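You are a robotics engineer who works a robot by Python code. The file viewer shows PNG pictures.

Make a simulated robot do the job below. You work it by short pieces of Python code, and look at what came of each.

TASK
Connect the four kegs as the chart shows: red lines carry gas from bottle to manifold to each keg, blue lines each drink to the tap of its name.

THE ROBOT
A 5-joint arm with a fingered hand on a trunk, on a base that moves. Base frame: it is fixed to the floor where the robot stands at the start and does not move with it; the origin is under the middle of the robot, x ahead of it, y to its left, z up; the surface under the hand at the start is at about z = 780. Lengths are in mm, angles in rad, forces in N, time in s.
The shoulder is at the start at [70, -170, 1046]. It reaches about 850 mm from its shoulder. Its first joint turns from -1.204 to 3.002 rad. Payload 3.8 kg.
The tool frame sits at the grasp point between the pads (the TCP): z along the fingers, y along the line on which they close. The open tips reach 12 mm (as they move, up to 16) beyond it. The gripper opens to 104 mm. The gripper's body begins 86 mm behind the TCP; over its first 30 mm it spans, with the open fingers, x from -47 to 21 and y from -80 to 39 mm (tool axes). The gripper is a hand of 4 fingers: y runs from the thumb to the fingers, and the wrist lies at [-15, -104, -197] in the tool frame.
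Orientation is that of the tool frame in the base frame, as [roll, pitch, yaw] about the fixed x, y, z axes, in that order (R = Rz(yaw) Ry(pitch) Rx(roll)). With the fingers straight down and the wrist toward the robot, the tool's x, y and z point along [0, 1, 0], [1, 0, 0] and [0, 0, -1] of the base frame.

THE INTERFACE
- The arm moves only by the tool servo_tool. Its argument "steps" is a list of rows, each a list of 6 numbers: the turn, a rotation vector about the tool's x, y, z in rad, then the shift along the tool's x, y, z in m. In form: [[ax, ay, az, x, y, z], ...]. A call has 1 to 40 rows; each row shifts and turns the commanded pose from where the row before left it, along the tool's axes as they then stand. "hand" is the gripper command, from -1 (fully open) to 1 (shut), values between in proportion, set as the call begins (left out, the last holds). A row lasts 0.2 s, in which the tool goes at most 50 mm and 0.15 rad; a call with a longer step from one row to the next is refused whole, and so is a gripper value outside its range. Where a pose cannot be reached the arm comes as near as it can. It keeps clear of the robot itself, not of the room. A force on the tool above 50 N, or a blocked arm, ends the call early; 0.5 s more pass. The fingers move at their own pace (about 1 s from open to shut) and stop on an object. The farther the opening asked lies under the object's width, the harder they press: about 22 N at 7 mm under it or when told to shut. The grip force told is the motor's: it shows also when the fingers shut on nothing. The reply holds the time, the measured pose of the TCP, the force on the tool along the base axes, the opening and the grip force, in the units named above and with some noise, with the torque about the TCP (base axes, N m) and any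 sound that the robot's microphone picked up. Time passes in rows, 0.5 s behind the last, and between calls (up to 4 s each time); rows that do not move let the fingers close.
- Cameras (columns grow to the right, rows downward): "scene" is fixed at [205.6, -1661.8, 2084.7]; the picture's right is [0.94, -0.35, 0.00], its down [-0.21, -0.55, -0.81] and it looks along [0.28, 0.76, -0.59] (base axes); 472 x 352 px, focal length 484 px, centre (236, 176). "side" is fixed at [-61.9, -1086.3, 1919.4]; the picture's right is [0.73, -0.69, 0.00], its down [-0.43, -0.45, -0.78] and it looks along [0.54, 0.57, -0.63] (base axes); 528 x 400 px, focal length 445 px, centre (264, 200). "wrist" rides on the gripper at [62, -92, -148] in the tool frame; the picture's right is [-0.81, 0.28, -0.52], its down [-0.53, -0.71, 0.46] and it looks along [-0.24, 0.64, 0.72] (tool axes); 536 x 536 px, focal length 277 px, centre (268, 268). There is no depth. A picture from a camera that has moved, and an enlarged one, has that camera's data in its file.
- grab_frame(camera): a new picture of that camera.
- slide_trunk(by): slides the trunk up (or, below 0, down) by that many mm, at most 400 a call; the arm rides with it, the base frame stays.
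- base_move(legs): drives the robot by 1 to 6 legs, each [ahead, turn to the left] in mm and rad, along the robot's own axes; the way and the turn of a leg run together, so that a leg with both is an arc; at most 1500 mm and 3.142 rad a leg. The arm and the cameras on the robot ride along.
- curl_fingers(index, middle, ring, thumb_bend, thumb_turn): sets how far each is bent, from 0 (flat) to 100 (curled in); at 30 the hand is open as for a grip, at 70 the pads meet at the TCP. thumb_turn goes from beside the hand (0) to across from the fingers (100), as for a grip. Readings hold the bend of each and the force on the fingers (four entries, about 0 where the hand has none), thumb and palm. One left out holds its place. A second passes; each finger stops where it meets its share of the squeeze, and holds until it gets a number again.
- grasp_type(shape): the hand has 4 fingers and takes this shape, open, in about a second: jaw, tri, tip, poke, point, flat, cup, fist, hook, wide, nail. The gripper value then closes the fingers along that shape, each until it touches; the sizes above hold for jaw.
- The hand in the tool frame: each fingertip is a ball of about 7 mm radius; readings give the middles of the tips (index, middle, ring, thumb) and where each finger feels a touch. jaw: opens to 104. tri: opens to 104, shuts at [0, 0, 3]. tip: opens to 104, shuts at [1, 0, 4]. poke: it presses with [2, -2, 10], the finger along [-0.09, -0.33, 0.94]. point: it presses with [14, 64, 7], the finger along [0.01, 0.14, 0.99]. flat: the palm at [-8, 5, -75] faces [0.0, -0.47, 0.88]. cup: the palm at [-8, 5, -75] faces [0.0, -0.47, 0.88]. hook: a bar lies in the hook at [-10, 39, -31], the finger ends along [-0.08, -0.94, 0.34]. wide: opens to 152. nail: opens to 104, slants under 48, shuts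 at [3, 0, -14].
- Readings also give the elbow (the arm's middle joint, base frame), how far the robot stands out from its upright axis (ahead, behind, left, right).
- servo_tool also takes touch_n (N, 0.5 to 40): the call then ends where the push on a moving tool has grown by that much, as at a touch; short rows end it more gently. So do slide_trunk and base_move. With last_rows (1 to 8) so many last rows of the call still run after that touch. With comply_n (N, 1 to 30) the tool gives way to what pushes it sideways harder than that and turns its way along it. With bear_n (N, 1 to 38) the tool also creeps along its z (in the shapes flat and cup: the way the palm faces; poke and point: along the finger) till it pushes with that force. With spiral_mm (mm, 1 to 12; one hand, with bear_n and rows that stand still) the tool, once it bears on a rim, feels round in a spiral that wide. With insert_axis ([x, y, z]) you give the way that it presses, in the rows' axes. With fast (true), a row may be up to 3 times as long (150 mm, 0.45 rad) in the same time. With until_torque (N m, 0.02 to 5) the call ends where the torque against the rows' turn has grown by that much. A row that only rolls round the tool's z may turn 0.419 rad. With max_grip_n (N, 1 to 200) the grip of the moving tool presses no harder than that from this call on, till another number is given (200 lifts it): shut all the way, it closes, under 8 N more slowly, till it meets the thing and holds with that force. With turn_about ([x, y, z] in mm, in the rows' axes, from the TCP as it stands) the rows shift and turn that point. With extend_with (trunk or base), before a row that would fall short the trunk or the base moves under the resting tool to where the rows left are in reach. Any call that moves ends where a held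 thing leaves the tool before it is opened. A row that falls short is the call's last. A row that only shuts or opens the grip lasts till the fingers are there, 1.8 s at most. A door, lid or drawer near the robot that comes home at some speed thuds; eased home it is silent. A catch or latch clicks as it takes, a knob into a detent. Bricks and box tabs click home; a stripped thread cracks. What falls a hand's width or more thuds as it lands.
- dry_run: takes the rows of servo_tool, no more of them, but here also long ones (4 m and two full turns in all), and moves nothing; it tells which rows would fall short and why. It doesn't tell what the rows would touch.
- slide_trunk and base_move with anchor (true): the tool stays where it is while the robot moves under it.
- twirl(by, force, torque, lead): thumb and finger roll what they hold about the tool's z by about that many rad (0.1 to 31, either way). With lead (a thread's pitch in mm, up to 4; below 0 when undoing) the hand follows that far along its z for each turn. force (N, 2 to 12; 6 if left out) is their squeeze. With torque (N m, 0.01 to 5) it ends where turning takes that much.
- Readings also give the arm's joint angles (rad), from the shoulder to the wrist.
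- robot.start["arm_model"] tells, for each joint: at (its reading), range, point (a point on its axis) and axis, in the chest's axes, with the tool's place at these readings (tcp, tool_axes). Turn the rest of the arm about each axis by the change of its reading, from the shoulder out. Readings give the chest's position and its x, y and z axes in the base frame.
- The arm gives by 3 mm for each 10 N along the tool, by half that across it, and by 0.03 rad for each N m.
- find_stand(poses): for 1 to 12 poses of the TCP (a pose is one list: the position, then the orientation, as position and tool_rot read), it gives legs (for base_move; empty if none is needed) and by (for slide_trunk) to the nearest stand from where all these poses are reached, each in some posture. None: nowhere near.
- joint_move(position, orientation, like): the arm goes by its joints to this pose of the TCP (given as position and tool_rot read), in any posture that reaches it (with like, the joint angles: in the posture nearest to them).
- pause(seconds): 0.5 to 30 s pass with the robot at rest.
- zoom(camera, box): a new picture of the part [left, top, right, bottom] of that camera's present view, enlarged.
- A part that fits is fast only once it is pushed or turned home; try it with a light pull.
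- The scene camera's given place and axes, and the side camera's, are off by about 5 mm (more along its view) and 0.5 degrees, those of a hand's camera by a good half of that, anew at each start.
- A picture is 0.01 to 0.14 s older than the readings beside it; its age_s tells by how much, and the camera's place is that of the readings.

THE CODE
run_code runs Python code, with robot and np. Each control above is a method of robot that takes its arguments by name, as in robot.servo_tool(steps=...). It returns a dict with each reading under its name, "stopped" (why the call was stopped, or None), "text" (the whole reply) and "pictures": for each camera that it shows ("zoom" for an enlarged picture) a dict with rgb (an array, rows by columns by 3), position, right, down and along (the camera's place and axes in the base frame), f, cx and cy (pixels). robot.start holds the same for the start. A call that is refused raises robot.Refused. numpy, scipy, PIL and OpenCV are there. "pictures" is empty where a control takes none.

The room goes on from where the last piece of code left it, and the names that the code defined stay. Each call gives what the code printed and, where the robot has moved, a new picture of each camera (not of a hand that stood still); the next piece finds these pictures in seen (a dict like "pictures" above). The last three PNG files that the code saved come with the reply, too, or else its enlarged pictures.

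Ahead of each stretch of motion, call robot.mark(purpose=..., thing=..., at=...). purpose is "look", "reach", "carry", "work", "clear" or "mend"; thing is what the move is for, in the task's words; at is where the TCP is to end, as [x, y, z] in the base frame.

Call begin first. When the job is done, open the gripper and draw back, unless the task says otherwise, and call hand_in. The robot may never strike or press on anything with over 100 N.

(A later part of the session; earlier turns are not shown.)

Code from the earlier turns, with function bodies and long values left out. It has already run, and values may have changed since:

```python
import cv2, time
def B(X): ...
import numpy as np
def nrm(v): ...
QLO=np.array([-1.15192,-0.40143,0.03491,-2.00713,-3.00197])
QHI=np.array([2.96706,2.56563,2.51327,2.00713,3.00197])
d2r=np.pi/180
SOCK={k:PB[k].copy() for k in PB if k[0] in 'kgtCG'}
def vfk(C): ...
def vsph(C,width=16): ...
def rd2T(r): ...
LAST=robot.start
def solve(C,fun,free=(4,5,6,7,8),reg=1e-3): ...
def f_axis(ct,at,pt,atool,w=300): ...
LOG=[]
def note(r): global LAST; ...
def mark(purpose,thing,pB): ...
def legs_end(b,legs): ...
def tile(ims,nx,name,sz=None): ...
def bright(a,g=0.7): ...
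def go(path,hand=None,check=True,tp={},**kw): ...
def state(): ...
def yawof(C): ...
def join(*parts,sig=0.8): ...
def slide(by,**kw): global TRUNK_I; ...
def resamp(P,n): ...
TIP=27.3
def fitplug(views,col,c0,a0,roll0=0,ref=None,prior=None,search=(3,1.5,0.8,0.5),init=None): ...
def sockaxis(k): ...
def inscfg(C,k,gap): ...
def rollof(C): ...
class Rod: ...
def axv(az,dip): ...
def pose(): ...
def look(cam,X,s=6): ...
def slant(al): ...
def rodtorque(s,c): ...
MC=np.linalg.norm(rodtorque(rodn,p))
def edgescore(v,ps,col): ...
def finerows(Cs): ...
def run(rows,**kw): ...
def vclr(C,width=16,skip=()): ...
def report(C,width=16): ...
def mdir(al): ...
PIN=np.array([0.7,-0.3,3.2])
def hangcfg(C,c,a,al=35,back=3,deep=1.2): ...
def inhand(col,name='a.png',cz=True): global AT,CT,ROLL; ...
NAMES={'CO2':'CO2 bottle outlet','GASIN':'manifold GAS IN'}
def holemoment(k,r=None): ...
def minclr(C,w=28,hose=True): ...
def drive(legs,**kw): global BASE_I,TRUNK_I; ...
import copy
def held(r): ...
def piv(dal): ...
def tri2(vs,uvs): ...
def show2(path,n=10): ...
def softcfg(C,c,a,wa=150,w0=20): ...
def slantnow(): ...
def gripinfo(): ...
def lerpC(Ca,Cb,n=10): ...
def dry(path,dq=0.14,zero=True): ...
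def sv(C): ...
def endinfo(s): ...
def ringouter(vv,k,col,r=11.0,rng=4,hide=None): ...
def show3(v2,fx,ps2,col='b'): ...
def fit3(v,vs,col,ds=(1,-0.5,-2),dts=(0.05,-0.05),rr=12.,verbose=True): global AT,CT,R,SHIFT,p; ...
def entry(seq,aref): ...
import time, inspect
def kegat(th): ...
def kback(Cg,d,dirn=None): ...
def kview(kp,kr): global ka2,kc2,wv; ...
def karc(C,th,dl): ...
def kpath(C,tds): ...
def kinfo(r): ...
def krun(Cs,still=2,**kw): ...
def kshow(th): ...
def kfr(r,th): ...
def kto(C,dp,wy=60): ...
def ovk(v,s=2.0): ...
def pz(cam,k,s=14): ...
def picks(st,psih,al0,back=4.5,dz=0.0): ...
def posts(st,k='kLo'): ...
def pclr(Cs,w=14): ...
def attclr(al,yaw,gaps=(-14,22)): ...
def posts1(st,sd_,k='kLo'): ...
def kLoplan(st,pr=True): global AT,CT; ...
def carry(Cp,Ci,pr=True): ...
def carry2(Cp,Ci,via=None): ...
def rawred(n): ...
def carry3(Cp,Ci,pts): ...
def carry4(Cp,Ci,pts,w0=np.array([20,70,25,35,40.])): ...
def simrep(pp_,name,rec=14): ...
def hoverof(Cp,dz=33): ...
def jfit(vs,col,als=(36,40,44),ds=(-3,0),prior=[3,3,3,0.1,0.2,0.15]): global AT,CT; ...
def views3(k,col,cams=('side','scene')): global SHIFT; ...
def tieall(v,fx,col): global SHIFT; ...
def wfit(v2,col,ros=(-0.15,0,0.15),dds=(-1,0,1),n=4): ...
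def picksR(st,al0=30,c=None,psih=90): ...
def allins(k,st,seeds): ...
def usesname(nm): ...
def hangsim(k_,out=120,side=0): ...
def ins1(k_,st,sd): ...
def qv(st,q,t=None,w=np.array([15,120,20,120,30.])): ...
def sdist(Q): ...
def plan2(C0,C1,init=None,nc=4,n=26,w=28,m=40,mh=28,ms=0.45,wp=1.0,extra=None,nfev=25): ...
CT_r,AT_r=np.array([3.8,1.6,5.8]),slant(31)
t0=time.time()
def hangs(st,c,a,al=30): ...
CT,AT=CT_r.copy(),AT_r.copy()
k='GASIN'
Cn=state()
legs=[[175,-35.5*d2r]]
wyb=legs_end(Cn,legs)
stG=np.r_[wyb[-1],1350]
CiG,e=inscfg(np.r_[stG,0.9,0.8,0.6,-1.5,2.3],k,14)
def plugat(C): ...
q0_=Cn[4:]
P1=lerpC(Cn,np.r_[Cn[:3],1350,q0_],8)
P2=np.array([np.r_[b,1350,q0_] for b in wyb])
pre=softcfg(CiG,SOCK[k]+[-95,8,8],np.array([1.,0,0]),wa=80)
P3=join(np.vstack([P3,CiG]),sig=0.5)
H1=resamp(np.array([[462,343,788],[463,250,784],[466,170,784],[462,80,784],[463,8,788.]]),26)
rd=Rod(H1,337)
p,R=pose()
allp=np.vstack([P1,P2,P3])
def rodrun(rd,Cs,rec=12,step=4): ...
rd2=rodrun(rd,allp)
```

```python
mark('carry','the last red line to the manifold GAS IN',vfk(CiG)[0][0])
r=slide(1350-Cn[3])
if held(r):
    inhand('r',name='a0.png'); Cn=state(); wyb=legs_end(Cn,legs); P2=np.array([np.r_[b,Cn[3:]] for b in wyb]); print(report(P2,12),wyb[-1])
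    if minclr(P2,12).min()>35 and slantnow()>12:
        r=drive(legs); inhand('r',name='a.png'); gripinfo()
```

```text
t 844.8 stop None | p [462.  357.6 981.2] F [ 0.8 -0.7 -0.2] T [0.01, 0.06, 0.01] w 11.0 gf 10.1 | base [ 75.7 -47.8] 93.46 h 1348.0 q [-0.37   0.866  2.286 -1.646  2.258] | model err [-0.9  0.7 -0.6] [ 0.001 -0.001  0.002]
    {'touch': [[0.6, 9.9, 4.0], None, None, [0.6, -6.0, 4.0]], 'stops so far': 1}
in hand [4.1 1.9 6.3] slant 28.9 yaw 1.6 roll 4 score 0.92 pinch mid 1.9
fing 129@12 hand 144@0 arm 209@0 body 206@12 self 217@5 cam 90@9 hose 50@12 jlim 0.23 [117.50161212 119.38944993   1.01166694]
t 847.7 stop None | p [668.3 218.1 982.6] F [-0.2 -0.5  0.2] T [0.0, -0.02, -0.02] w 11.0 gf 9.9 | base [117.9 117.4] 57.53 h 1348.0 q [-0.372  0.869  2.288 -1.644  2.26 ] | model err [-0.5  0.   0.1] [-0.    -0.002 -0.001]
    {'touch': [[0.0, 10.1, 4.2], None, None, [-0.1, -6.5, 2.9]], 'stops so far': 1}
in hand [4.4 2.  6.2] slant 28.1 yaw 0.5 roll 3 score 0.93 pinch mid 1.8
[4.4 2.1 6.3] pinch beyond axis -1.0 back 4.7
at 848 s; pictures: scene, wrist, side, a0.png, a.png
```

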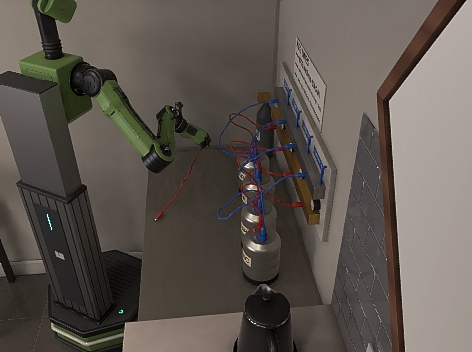

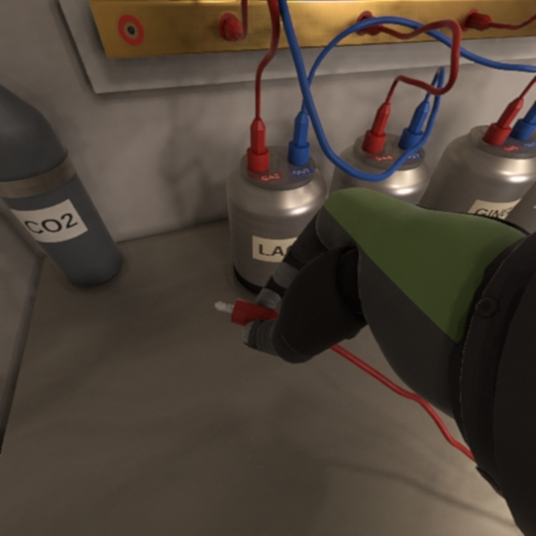

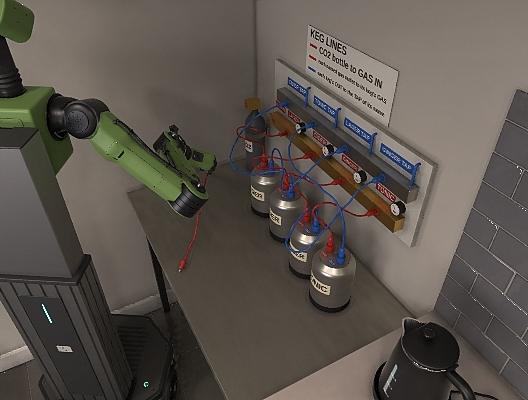

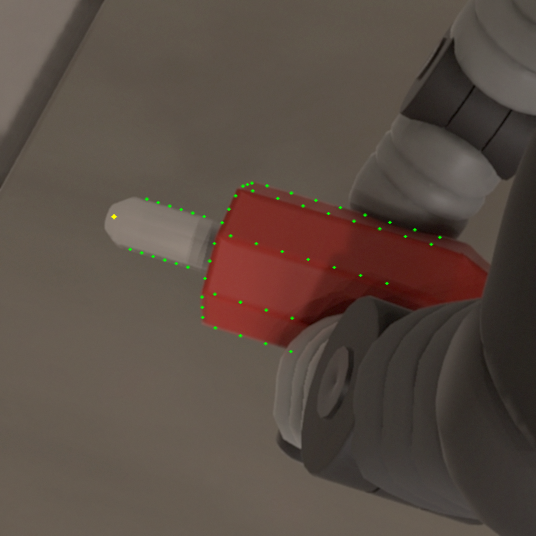

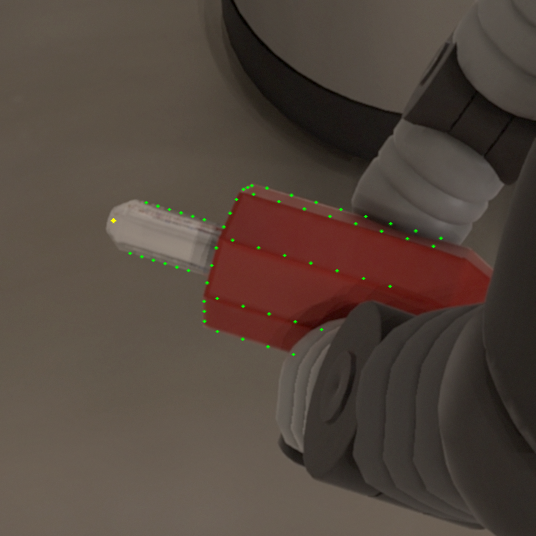

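```python
k='GASIN'; a=sockaxis(k); SHIFT=np.zeros(3)
v=look('wrist',SOCK[k],8); v2,sh,g_,_=ringouter(v,k,'r',12.,6); print('tie',sh.round(1),round(g_,2))
AT=nrm(slant(26)+[0,0.01,0]); CT=np.array([4.5,2.0,6.1]); Cn=state(); sh0=sh if g_>1.0 and np.linalg.norm(sh)<6 else np.zeros(3)
CiG,e=solve(np.r_[Cn[:4],CiG[4:]],f_axis(SOCK[k]-sh0-a*(11+TIP),a,CT,AT)); CdG,e2=inscfg(CiG,k,-21); print(CiG[4:].round(2),CdG[4:].round(2),e,e2,rollof(CiG),rollof(CdG),report(CdG,12))
pre=softcfg(CiG,SOCK[k]+[-90,6,5],np.array([1.,0,0]),wa=80)
P3,cst=plan2(Cn,pre,w=12,mh=35); P3=join(np.vstack([P3,CiG]),sig=0.5); show2(P3,6); print(report(P3,12),'sv %.2f'%min(sv(C) for C in P3[::2]),dry(np.vstack([P3,CdG])))
if minclr(P3,12).min()>25 and e+e2<0.1:
    r=go(P3,tp=dict(v=36,w=0.12))
    if held(r): v,fx=views3(k,'r',cams=('side','scene')); tile([bright(x['rgb']) for x in [v]+fx],3,'a1.png')
```

```text
tie [ 0.3 -1.8  2.1] 1.99
[ 0.81  0.71  1.08 -1.85  2.27] [ 0.93  0.72  0.87 -1.7   2.23] 0.00011764616232005016 0.0003058589898931125 19.72298791190418 22.891892741646025 fing 3@0 hand 35@0 arm 94@0 body 209@0 self 223@0 cam 90@0 hose 35@0 jlim 0.30
[674. 223. 980.] [0.59 0.8  0.08] [-0.37  0.87  2.29 -1.64  2.26] y [ 0.81 -0.58 -0.02] clr 61
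[ 726.  255. 1004.] [0.73 0.66 0.19] [-0.14  0.79  2.15 -1.71  2.3 ] y [ 0.69 -0.72 -0.09] clr 50
[ 790.  281. 1038.] [0.86 0.44 0.26] [ 0.14  0.73  1.94 -1.78  2.36] y [ 0.5  -0.84 -0.2 ] clr 49
[ 849.  281. 1071.] [0.94 0.22 0.25] [ 0.39  0.72  1.7  -1.85  2.4 ] y [ 0.3  -0.91 -0.28] clr 50
[ 899.  257. 1086.] [0.99 0.06 0.16] [ 0.59  0.73  1.42 -1.87  2.37] y [ 0.12 -0.95 -0.3 ] clr 37
[ 926.  255. 1081.] [ 1. -0.  0.] [ 0.81  0.71  1.08 -1.85  2.27] y [ 0.01 -0.94 -0.34] clr 36
fing 36@38 hand 66@38 arm 123@38 body 209@0 self 202@17 cam 90@25 hose 22@29 jlim 0.13 sv 0.29 ok 14
t 851.4 stop None | p [ 920.1  257.2 1085.8] F [-0.3 -0.1 -0.7] T [-0.01, -0.01, -0.01] w 11.0 gf 9.7 | base [117.2 117.4] 57.52 h 1348.5 q [ 0.813  0.712  1.079 -1.843  2.274] | model err [ 0.9  0.4 -0. ] [0.001 0.001 0.001]
    {'touch': [[0.9, 9.3, 4.2], None, None, [1.1, -7.3, 2.3]], "joints allow a turn about the tool's z of": [0.0, 0.0], 'stops so far': 1}
   rows 12 miss [1.  1.3 0.4] [0.18 0.01 0.07] dq [ 0.418  0.003 -0.001 -0.004  0.003  0.   ]
at 852 s; pictures: scene, wrist, side, a1.png
```

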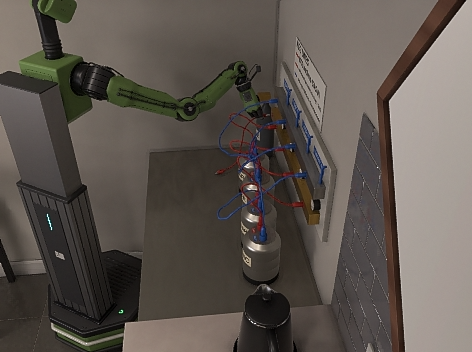

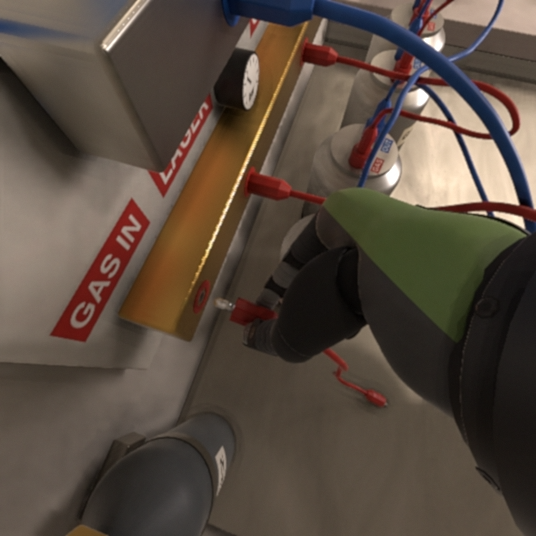

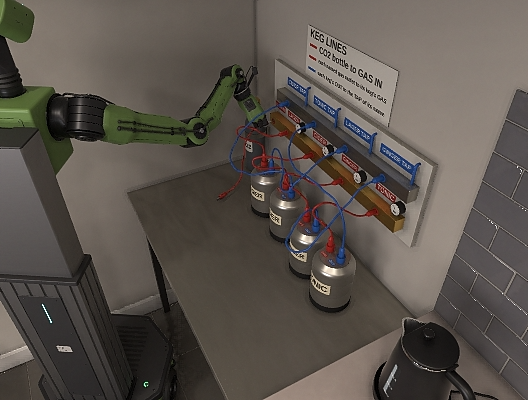

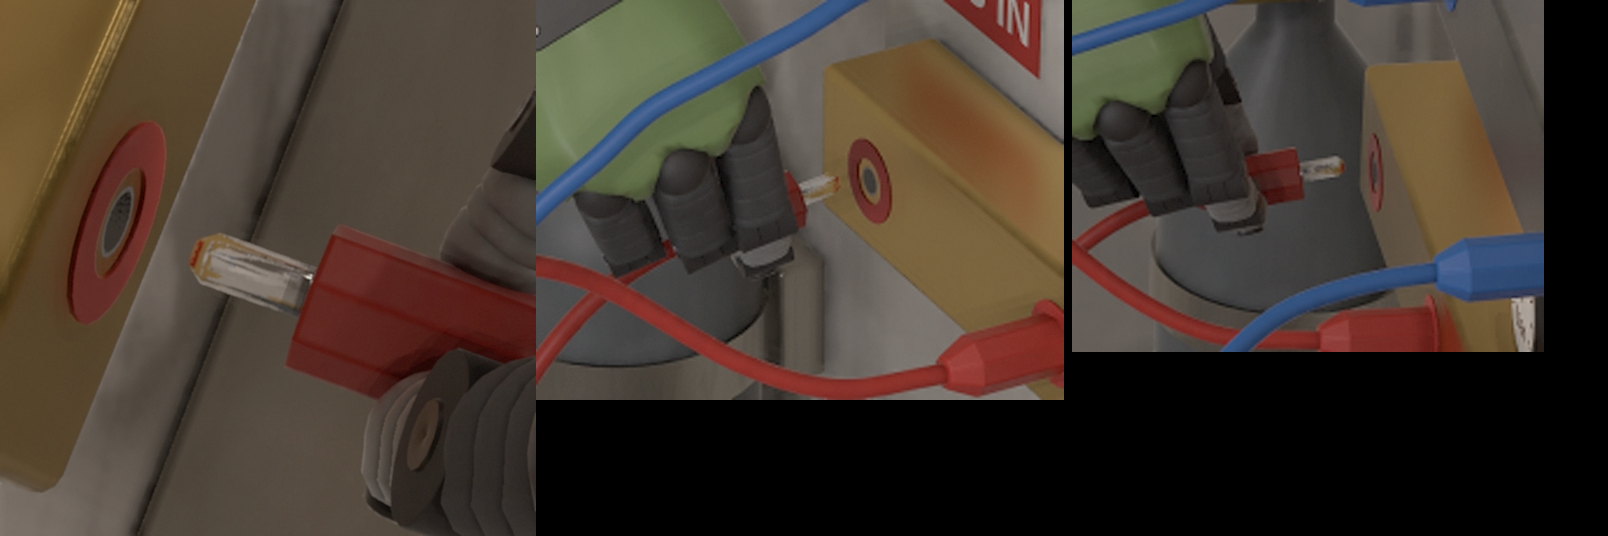

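```python
SHIFT=sh0.copy(); v2,fx2,ps2=fit3(v,fx,'r'); ROLL=ps2[4]; print(SHIFT)
```

```text
wrist tie [-0.3  0.4 -0.2] 1.76
[ 0.13 -0.08 -0.01] 1.92
[-0.16  0.24  0.38] 1.77
[0.94 0.95 0.97] [4.9 2.4 7.8] [ 0.949 -0.015  0.316] 18.4 tip-hole [-9.6  1.1  2.4] [ 0.99 -0.02  0.13]
[0.94 0.93 0.95] [5.  2.3 7.6] [ 0.952 -0.021  0.306] 17.8 tip-hole [-9.6  1.2  2.9] [ 0.99 -0.02  0.15]
[0.93 0.96 0.93] [5.  2.  7.2] [ 0.944 -0.006  0.329] 19.2 tip-hole [-9.8  1.2  2.6] [ 0.99 -0.03  0.12]
[ 0.08120506 -1.35501848  1.94979092]
at 852 s; pictures: a.png
```

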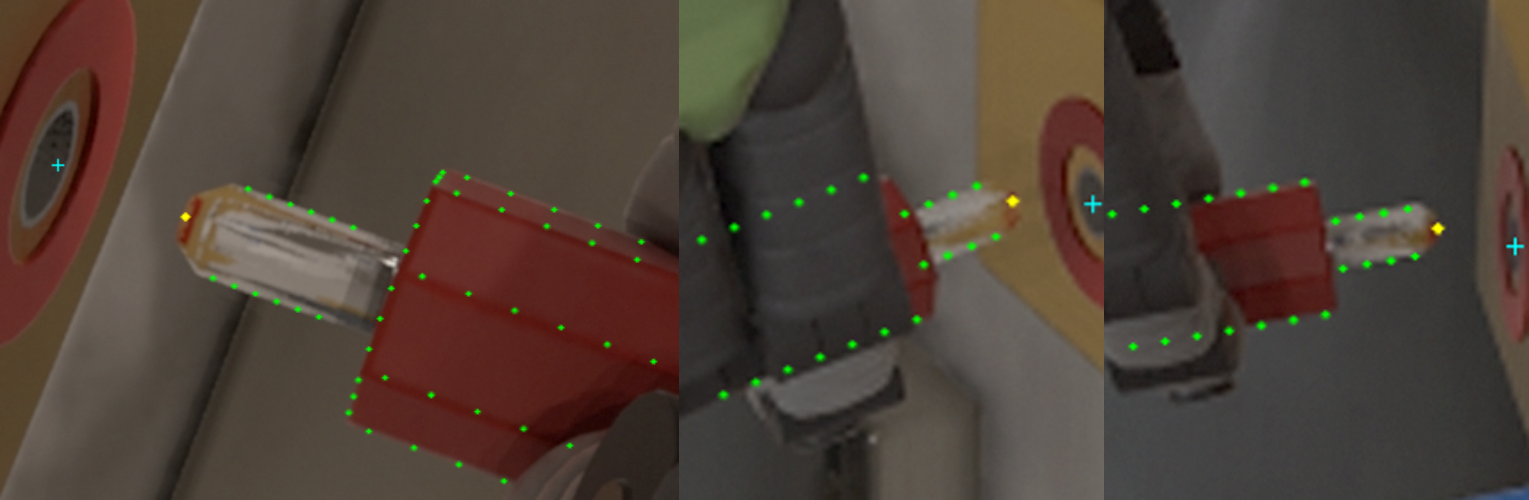

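```python
for lo,hi in ((98,104),(121,127),(156,161),(180,187),(248,255)):
    for i in range(lo,hi):
        r_=LOG[i]; p,R=rd2T(r_); print(i,r_['time_s'],(p+R@PIN).round(1),'w',r_['grip_width'],'gf',r_['gripper_force'],B(r_['ft_force']).round(1),r_.get('heard'),'att %.0f'%np.degrees(np.arctan2(R[0,2],R[0,0])))
    print()
Cn=state(); pf,Rf=[x[0] for x in vfk(Cn)[:2]]; p,R=pose(); OFF=(p+SHIFT+R@(CT+TIP*AT))-(pf+Rf@(CT+TIP*AT)); print(OFF)
for sl in (18,20,23):
    AREF=piv(sl-slantnow())[1]; ct,at=piv(sl-slantnow()); Cd,e=solve(Cn,f_axis(SOCK[k]-OFF+a*22,a,ct+TIP*at,AREF)); print(sl,Cd[4:].round(2),round(e,2),report(Cd,12))
```

```text
98 304.1 [ 779.   387.5 1071.4] w 12.9 gf 9.4 [ 0.4 -0.2  1.1] None att -137
99 310.3 [ 908.7  152.9 1081. ] w 13.6 gf 9.6 [ 0.6 -1.4 -0.4] None att 33
100 312.4 [ 929.5  155.  1077.6] w 13.8 gf 9.5 [-0.4  0.4 -0.2] None att 34
101 315.1 [ 938.7  154.1 1085.5] w 11.8 gf 22.3 [-5.  -1.4 -0.6] None att 34
102 317.3 [ 947.2  155.9 1084.2] w 11.9 gf 22.6 [-11.2  -2.9   0.2] snap att 34
103 318.6 [ 944.4  155.2 1082.9] w 11.9 gf 21.7 [ 3.2 -1.2 -0.5] None att 34

121 362.4 [680.8 407.  862.5] w 11.2 gf 9.8 [-0.2 -0.7 -0.6] None att -41
122 368.1 [ 909.1  -17.1 1083.1] w 10.3 gf 10.0 [-0.   0.1 -0.1] None att 34
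123 370.5 [ 928.8  -13.  1086.1] w 10.4 gf 9.9 [0.2 0.1 0.8] None att 35
124 372.4 [ 937.1  -13.8 1084.9] w 11.0 gf 19.1 [-3.3 -2.2  0.4] None att 33
125 375.1 [ 949.1  -12.2 1084.9] w 10.0 gf 21.7 [-11.5  -5.4   1.5] snap att 32
126 376.7 [ 945.2  -13.4 1083.9] w 9.8 gf 22.1 [7.  0.3 1.8] None att 33

156 440.6 [ 905.5  153.1 1204.3] w 12.2 gf 10.0 [-0.  -1.1  0.4] None att 33
157 442.8 [ 928.2  156.7 1198.5] w 12.7 gf 9.9 [ 0.  -0.4  0.2] None att 33
158 445.6 [ 938.1  153.6 1204.3] w 11.8 gf 21.7 [-3.4 -1.2 -1.6] None att 32
159 447.7 [ 948.3  155.5 1206.4] w 11.0 gf 22.2 [-13.7  -4.2  -5.7] snap att 31
160 449.4 [ 943.7  155.  1203.6] w 10.9 gf 21.6 [4.7 0.6 0.1] None att 31

180 516.4 [ 906.  -355.8 1204.8] w 10.2 gf 9.9 [-0.2  0.  -0.4] None att 31
181 518.9 [ 927.7 -355.6 1201.7] w 11.3 gf 9.5 [-0.3  0.8  0.3] None att 33
182 523.2 [ 936.2 -356.7 1207.2] w 10.3 gf 21.7 [-2.1 -1.4 -0.9] None att 32
183 525.4 [ 942.9 -356.2 1206.2] w 10.1 gf 21.8 [-9.7  0.5 -0.5] None att 32
184 527.2 [ 944.7 -355.8 1206.5] w 10.1 gf 22.0 [-15.1  -2.3  -1.1] None att 31
185 528.0 [ 948.6 -353.7 1205.8] w 9.7 gf 22.6 [-13.3  -3.2  -2.5] snap att 31
186 529.8 [ 945.  -352.9 1204.4] w 9.9 gf 22.2 [ 5.6 -0.8  0.1] None att 31

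248 728.5 [ 652.8  139.  1403.9] w 10.4 gf 10.5 [-0.3  0.4 -1. ] None att 70
249 739.2 [ 653.1  138.3 1385.8] w 11.8 gf 10.0 [-0.3  0.  -0.3] None att 69
250 740.8 [ 653.3  138.3 1385.6] w 11.8 gf 9.5 [ 0.3  0.5 -0.1] None att 69
251 745.9 [ 923.1 -186.9 1204.2] w 11.7 gf 9.9 [0.8 0.4 0.5] None att 36
252 749.2 [ 940.5 -187.1 1204.5] w 10.4 gf 22.1 [-3.5 -1.2 -1.2] None att 36
253 751.6 [ 949.8 -185.6 1206. ] w 9.8 gf 21.8 [-15.3  -2.4  -5.2] snap att 36
254 753.2 [ 947.7 -183.9 1203.8] w 9.8 gf 22.6 [ 6.  -1.1  1. ] None att 36

[ 0.18105027 -1.28791567  1.9868427 ]
18 [ 1.1   0.72  0.61 -1.67  2.11] 0.0 fing 4@0 hand 19@0 arm 78@0 body 208@0 self 230@0 cam 90@0 hose 35@0 jlim 0.33
20 [ 1.06  0.72  0.68 -1.69  2.15] 0.0 fing 4@0 hand 25@0 arm 82@0 body 208@0 self 228@0 cam 90@0 hose 36@0 jlim 0.32
23 [ 1.    0.72  0.77 -1.7   2.2 ] 0.0 fing 4@0 hand 30@0 arm 87@0 body 208@0 self 226@0 cam 90@0 hose 36@0 jlim 0.31
at 852 s; pictures: none, as the robot has not moved
```

```python
AREF=piv(23-slantnow())[1]
seq=[((-7.0,0.5,1.1),18.2),((-4.5,0.1,0.2),18),((-2.5,0,0),17.8),((-1,0,0),17.6),((0.5,0,0),17.5),((2,0,0),17.5),((3.5,0,0),18.5),((5,0,0),20.5),((6.3,0,0),22),((7.5,0,0),23)]
Cs=entry(seq,AREF); rows=finerows(Cs); print(report(Cs,12)); d=robot.dry_run(steps=rows); print(d['text'][:25])
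if 'every row' in d['text'] and minclr(Cs,12).min()>8:
    mark('work','press the plug into the '+NAMES[k],vfk(Cs[-1])[0][0]+8*a)
    r=run(rows,touch_n=8); print(holemoment(k),r.get('heard'))
    v,fx=views3(k,'r'); tile([bright(x['rgb']) for x in [v]+fx],3,'a1.png')
```

```text
fing 18@10 hand 44@10 arm 100@10 body 208@0 self 217@0 cam 90@0 hose 31@0 jlim 0.16
every row is in reach
fin
t 856.8 stop stopped in row 10: the force on the tool changed by as much as was asked; the commanded pose now lies on the row's line, as far along as the tool got | p [ 931.6  255.7 1085.6] F [-3.8 -0.5 -1.1] T [-0.03, 0.01, -0.01] w 9.4 gf 22.0 | base [115.4 117.3] 57.53 h 1347.5 q [ 0.925  0.712  0.897 -1.792  2.217] | model err [0.6 0.3 0.9] [ 0.     0.002 -0.002]
    {'touch': [[-0.3, 9.4, 4.4], None, None, [0.3, -6.7, 3.3]], "joints allow a turn about the tool's z of": [0.349, -0.524], 'stops so far': 1, 'stopped in row 10': "the force on the tool changed by as much as was asked; the commanded pose now lies on the row's line, as far along as the tool got"}
push 3.8 side(y) 0.9 side(m) 0.8 | moment about m -29 about y 45 None
at 857 s; pictures: scene, wrist, side, a1.png
```

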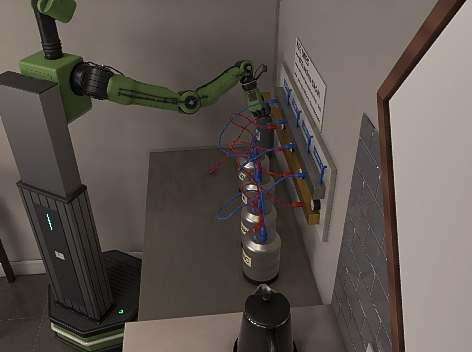

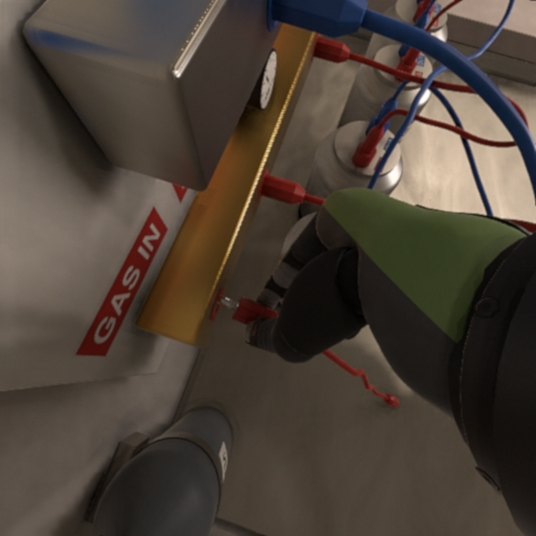

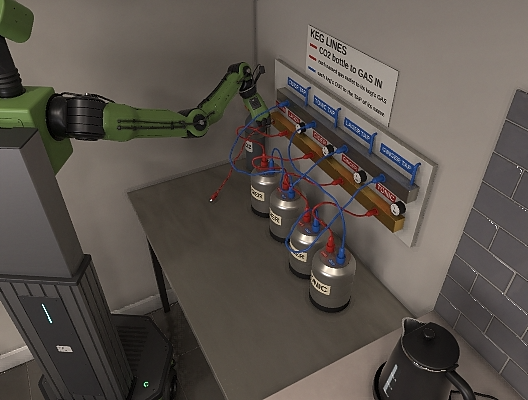

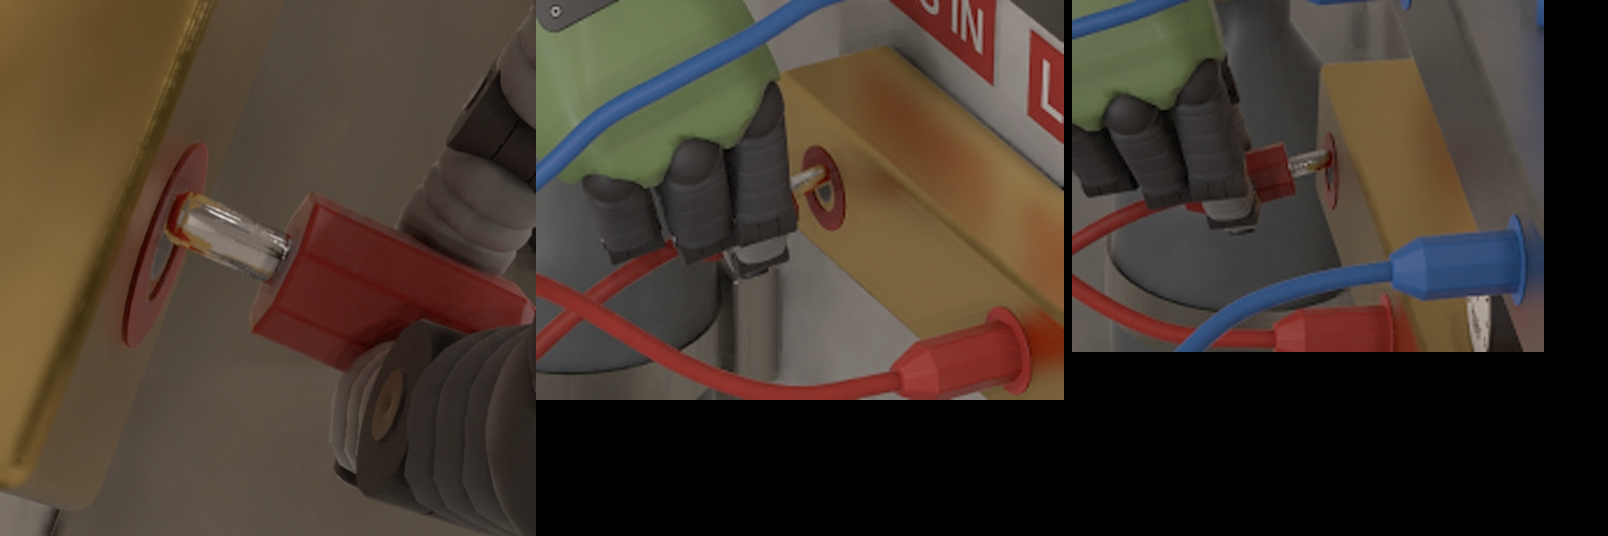

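```python
ct,at=piv(12-slantnow()); CT,AT=ct-1.5*at,at
p,R=pose(); p=p+SHIFT; v2=dict(v); v2['position']=v['position']+SHIFT; v2,sh,g_,_=ringouter(v2,k,'r',12.,2); print(sh.round(1),g_); SHIFT=SHIFT+(sh if g_>1.1 else 0)
fx2=[]
for x in fx:
    q_,s_,g_,_=ringouter(x,k,'r',12.,1.5); fx2.append(q_ if g_>1.1 else x); print(s_.round(2),round(g_,2))
tipW=tri2([v2]+fx2,[(172,215),(826-536,173),(1328-1072,158)]); print((tipW-SOCK[k]).round(1))
p,R=pose(); p=p+SHIFT; best=[]
for sl in (6,10,14):
    for yy in (0,0.06):
        a0=R@nrm(slant(sl)+[0,yy,0]); q=fitplug([v2]+fx2,'r',tipW-TIP*a0,a0,ROLL,ref=R[:,1],search=(1.0,0.7,0.4),prior=[2,2,2,0.1,0.1,0.2])[0]; best.append((np.nansum([edgescore(v_,q,'r') for v_ in [v2]+fx2]),q))
best.sort(key=lambda o:-o[0])
for s_,q in best[:4]:
    c_=R.T@(q[0]-p); a_=R.T@q[1]; print(round(s_,2),c_.round(1),a_.round(3),np.degrees(np.arctan2(a_[2],a_[0])).round(1),'roll %.0f'%(q[4]/d2r),'tip-hole',(q[0]+TIP*q[1]-SOCK[k]).round(1),q[1].round(2))
ps2=best[0][1]; CT=R.T@(ps2[0]-p); AT=R.T@ps2[1]; ROLL=ps2[4]; show3(v2,fx2,ps2,'r'); print((PIN-CT)@mdir(slantnow()),(CT-PIN)@AT,LAST['fingertips'])
```

```text
[-0.2 -0.5  0. ] 1.6235145100860522
[ 0.1  -0.13 -0.11] 1.83
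[-0.28  0.26  0.38] 1.63
[-0.8 -2.2  6.1]
2.76 [4.2 2.  5.1] [ 0.988 -0.018  0.155] 8.9 roll 6 tip-hole [ 0.6 -2.7  6.3] [ 0.97 -0.09  0.22]
2.71 [4.1 1.6 4.2] [ 0.981 -0.004  0.195] 11.3 roll 6 tip-hole [ 0.4 -2.7  6. ] [ 0.98 -0.09  0.18]
2.67 [3.7 1.9 6. ] [ 0.994 -0.028  0.109] 6.3 roll 5 tip-hole [ 0.2 -2.5  6.6] [ 0.96 -0.09  0.26]
2.42 [4.1 0.8 7.2] [0.998 0.029 0.051] 2.9 roll -2 tip-hole [ 0.4 -3.1  7. ] [ 0.94 -0.17  0.3 ]
-1.3446913693144695 3.6660893767598552 [[0.1, 14.1, 2.9], [-7.9, -1.8, -58.7], [-24.3, -4.0, -65.7], [-0.2, -10.2, 2.9]]
at 857 s; pictures: a.png
```

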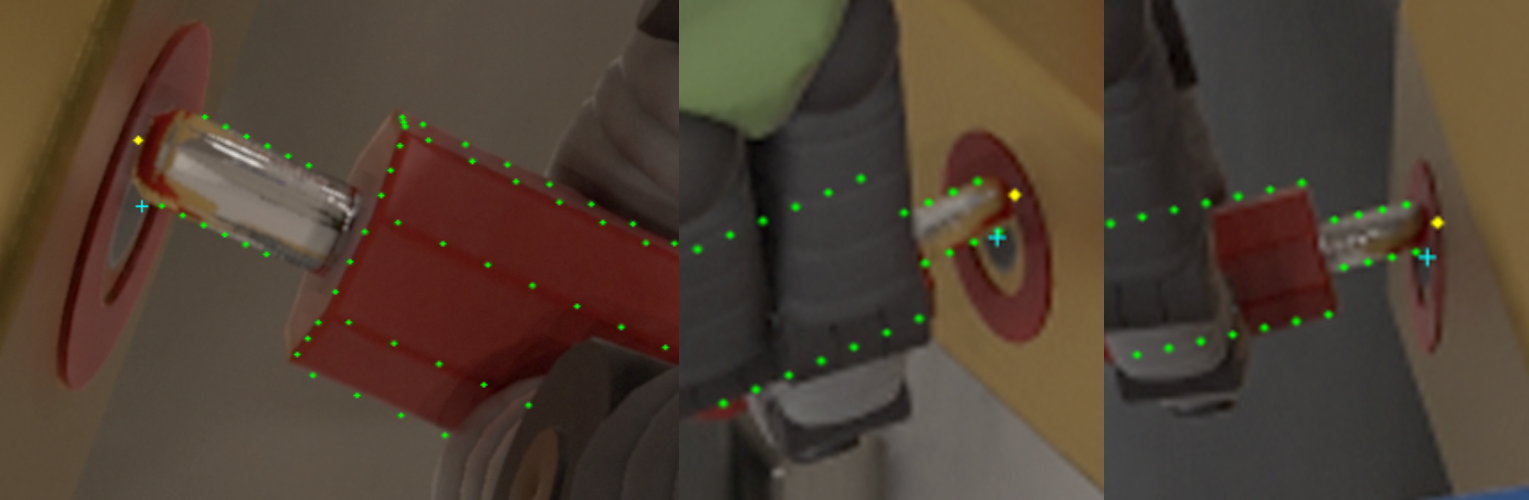

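```python
Cn=state(); pf,Rf=[x[0] for x in vfk(Cn)[:2]]; p,R=pose(); OFF=(p+SHIFT+R@(CT+TIP*AT))-(pf+Rf@(CT+TIP*AT)); s0=slantnow()
att0=np.degrees(np.arctan2(Rf[0,2],Rf[0,0])); a_now=Rf.T@a; AREF=piv(19.5-s0)[1]; print(att0,a_now.round(3),AREF.round(3))
Cs=[Cn]
for t_,f_ in (((-2,-2.6,6.2),0.0),((-4,-2.2,5.2),0.3),((-4.6,-1.1,2.6),0.7),((-4.3,0,0),1.0)):
    Cs.append(solve(Cs[-1],f_axis(SOCK[k]+np.array(t_,float)-OFF,a,CT+TIP*AT,nrm(a_now*(1-f_)+AREF*f_)))[0])
Cs=np.array(Cs); rows=finerows(Cs); print(report(Cs,12))
mark('mend','the plug at the '+NAMES[k],vfk(Cs[-1])[0][0])
r=run(rows); v,fx=views3(k,'r'); tile([bright(x['rgb']) for x in [v]+fx],3,'a1.png')
```

```text
22.626180552788824 [ 0.923 -0.017  0.384] [ 0.942 -0.018  0.334]
fing 22@0 hand 46@4 arm 97@4 body 208@0 self 221@1 cam 90@1 hose 36@2 jlim 0.19
t 858.3 stop None | p [ 929.   258.2 1081.5] F [-0.3  0.  -0.1] T [0.01, -0.01, 0.01] w 11.1 gf 10.1 | base [116.5 117.3] 57.52 h 1348.0 q [ 0.948  0.705  0.857 -1.801  2.182] | model err [1.2 0.9 0.6] [ 0. -0. -0.]
    {'touch': [[1.0, 8.9, 4.2], None, None, [1.4, -5.7, 2.3]], "joints allow a turn about the tool's z of": [0.349, -0.349], 'stops so far': 1}
at 859 s; pictures: scene, wrist, side, a1.png
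```

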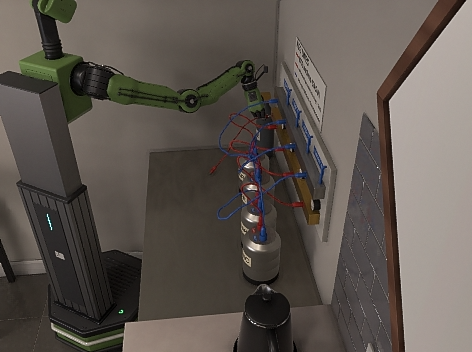

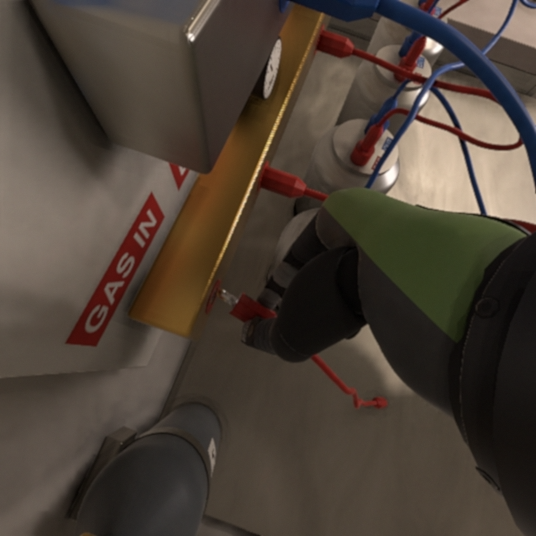

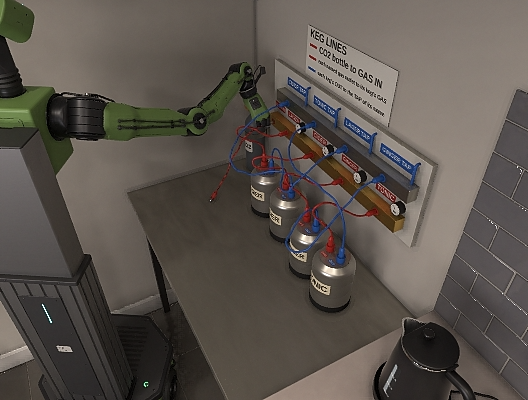

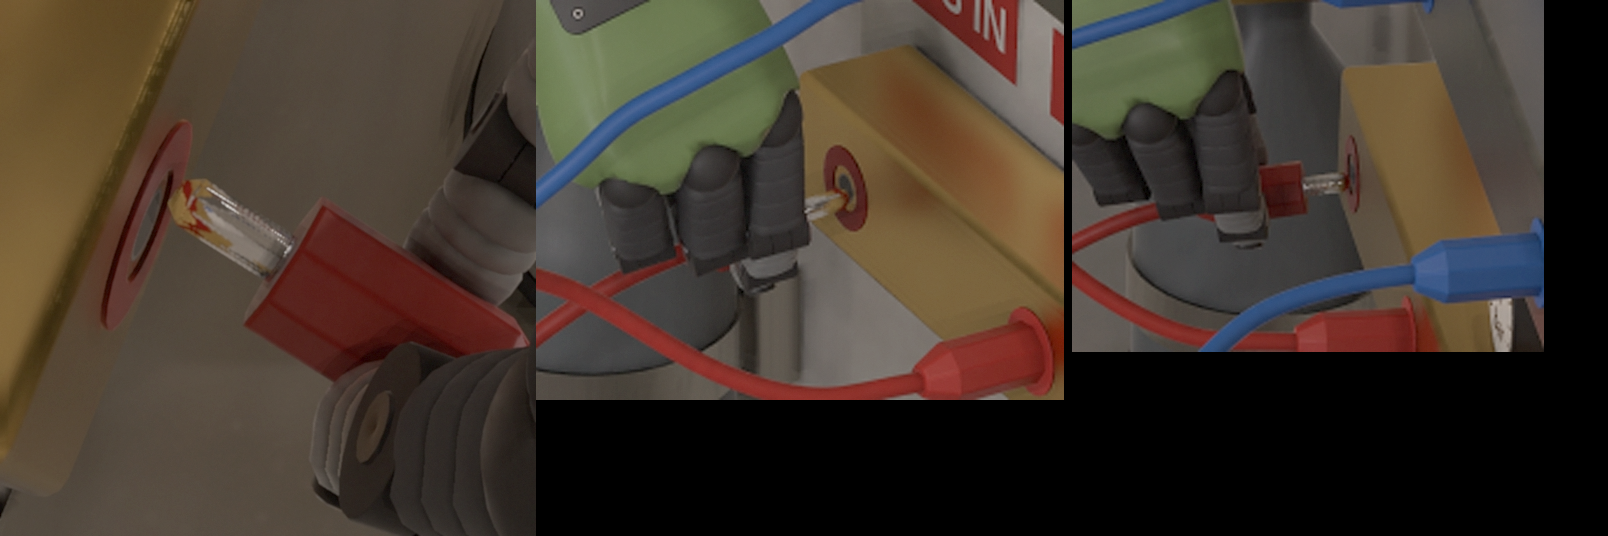

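```python
def fit4(v,fx,col,sls=(-3,0,3),rr=12.):
    global CT,AT,SHIFT,ROLL
    v2=dict(v); v2['position']=v['position']+SHIFT; v3,sh,g_,_=ringouter(v2,k,col,rr,2.5); print('wrist',sh.round(1),round(g_,2))
    if g_>1.1: SHIFT=SHIFT+sh; v2=v3
    fx2=[]
    for x in fx:
        q_,s_,g_,_=ringouter(x,k,col,rr,1.5); fx2.append(q_ if g_>1.1 else x); print(s_.round(2),round(g_,2))
    p,R=pose(); p=p+SHIFT; best=[]
    for sl in sls:
        for dd in (0,1.5):
            ct,at=piv(sl); q=fitplug([v2]+fx2,col,p+R@(ct+dd*at),R@at,ROLL,ref=R[:,1],search=(1.2,0.8,0.4),prior=[2,2,2,0.1,0.1,0.2])[0]; best.append((np.nansum([edgescore(v_,q,col) for v_ in [v2]+fx2]),q))
    best.sort(key=lambda o:-o[0])
    for s_,q in best[:4]:
        c_=R.T@(q[0]-p); a_=R.T@q[1]; print(round(s_,2),c_.round(1),a_.round(3),np.degrees(np.arctan2(a_[2],a_[0])).round(1),'roll %.0f'%(q[4]/d2r),'tip-hole',(q[0]+TIP*q[1]-SOCK[k]).round(1),q[1].round(2))
    q=best[0][1]; CT=R.T@(q[0]-p); AT=R.T@q[1]; ROLL=q[4]; show3(v2,fx2,q,col); return v2,fx2,q
v2,fx2,ps2=fit4(v,fx,'r')
```

```text
wrist [0.8 0.  0.1] 1.67
[-0.06  0.1   0.1 ] 1.82
[-0.43  0.05 -0.06] 1.52
2.08 [6.3 1.2 3.7] [0.987 0.065 0.145] 8.4 roll 8 tip-hole [-1.1 -2.   2.5] [ 0.98 -0.15  0.16]
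1.79 [5.3 2.2 5.4] [ 0.99  -0.001  0.144] 8.3 roll 10 tip-hole [-1.4 -0.6  1. ] [ 0.98 -0.09  0.18]
1.71 [4.6 1.7 4.1] [0.996 0.027 0.083] 4.7 roll 9 tip-hole [-2.9 -1.7  3.4] [ 0.96 -0.13  0.23]
1.66 [5.3 1.7 4.9] [0.976 0.04  0.215] 12.4 roll 9 tip-hole [-1.3 -0.6 -0.6] [ 0.99 -0.1   0.1 ]
at 859 s; pictures: a.png
```

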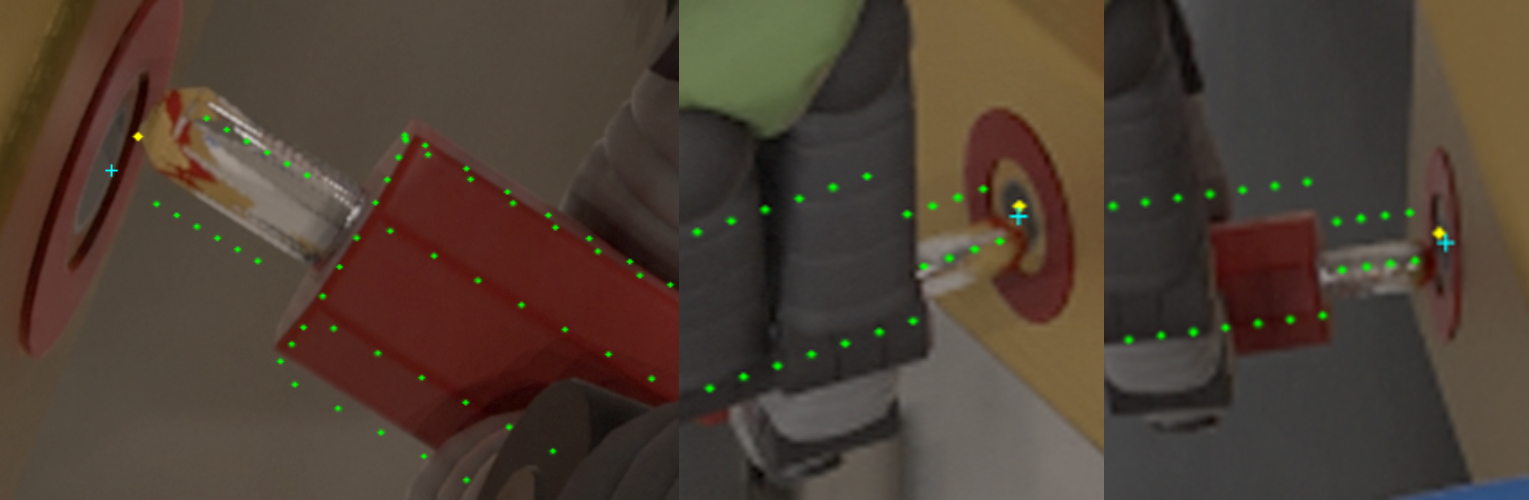

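```python
ims=[]; VV=[]
for i in range(4):
    r=note(robot.pause(seconds=0.5)); v,fx=views3(k,'r'); f3=look('side',[780,253,860],5); VV.append((v,fx,f3))
    ims+=[cv2.resize(bright(v['rgb'][120:400,90:440]),(450,360)),cv2.resize(bright(fx[0]['rgb'][130:270,200:375]),(450,360)),cv2.resize(bright(fx[1]['rgb'][110:250,170:345]),(450,360)),cv2.resize(bright(f3['rgb']),(475,360))]; print(r['time_s'],r['gripper_force'],r['fingertips'][0],r['fingertips'][3])
tile(ims,4,'a.png')
```

```text
859.1 10.1 [0.1, 14.1, 2.9] [2.0, -10.7, 3.3]
859.6 10.2 [0.1, 14.1, 2.9] [-1.0, -11.4, 3.1]
860.5 10.0 [0.1, 14.1, 2.9] [-1.0, -11.4, 3.1]
861.0 9.7 [0.1, 14.1, 2.9] [-1.0, -11.4, 3.1]
at 861 s; pictures: scene, wrist, side, a.png
```

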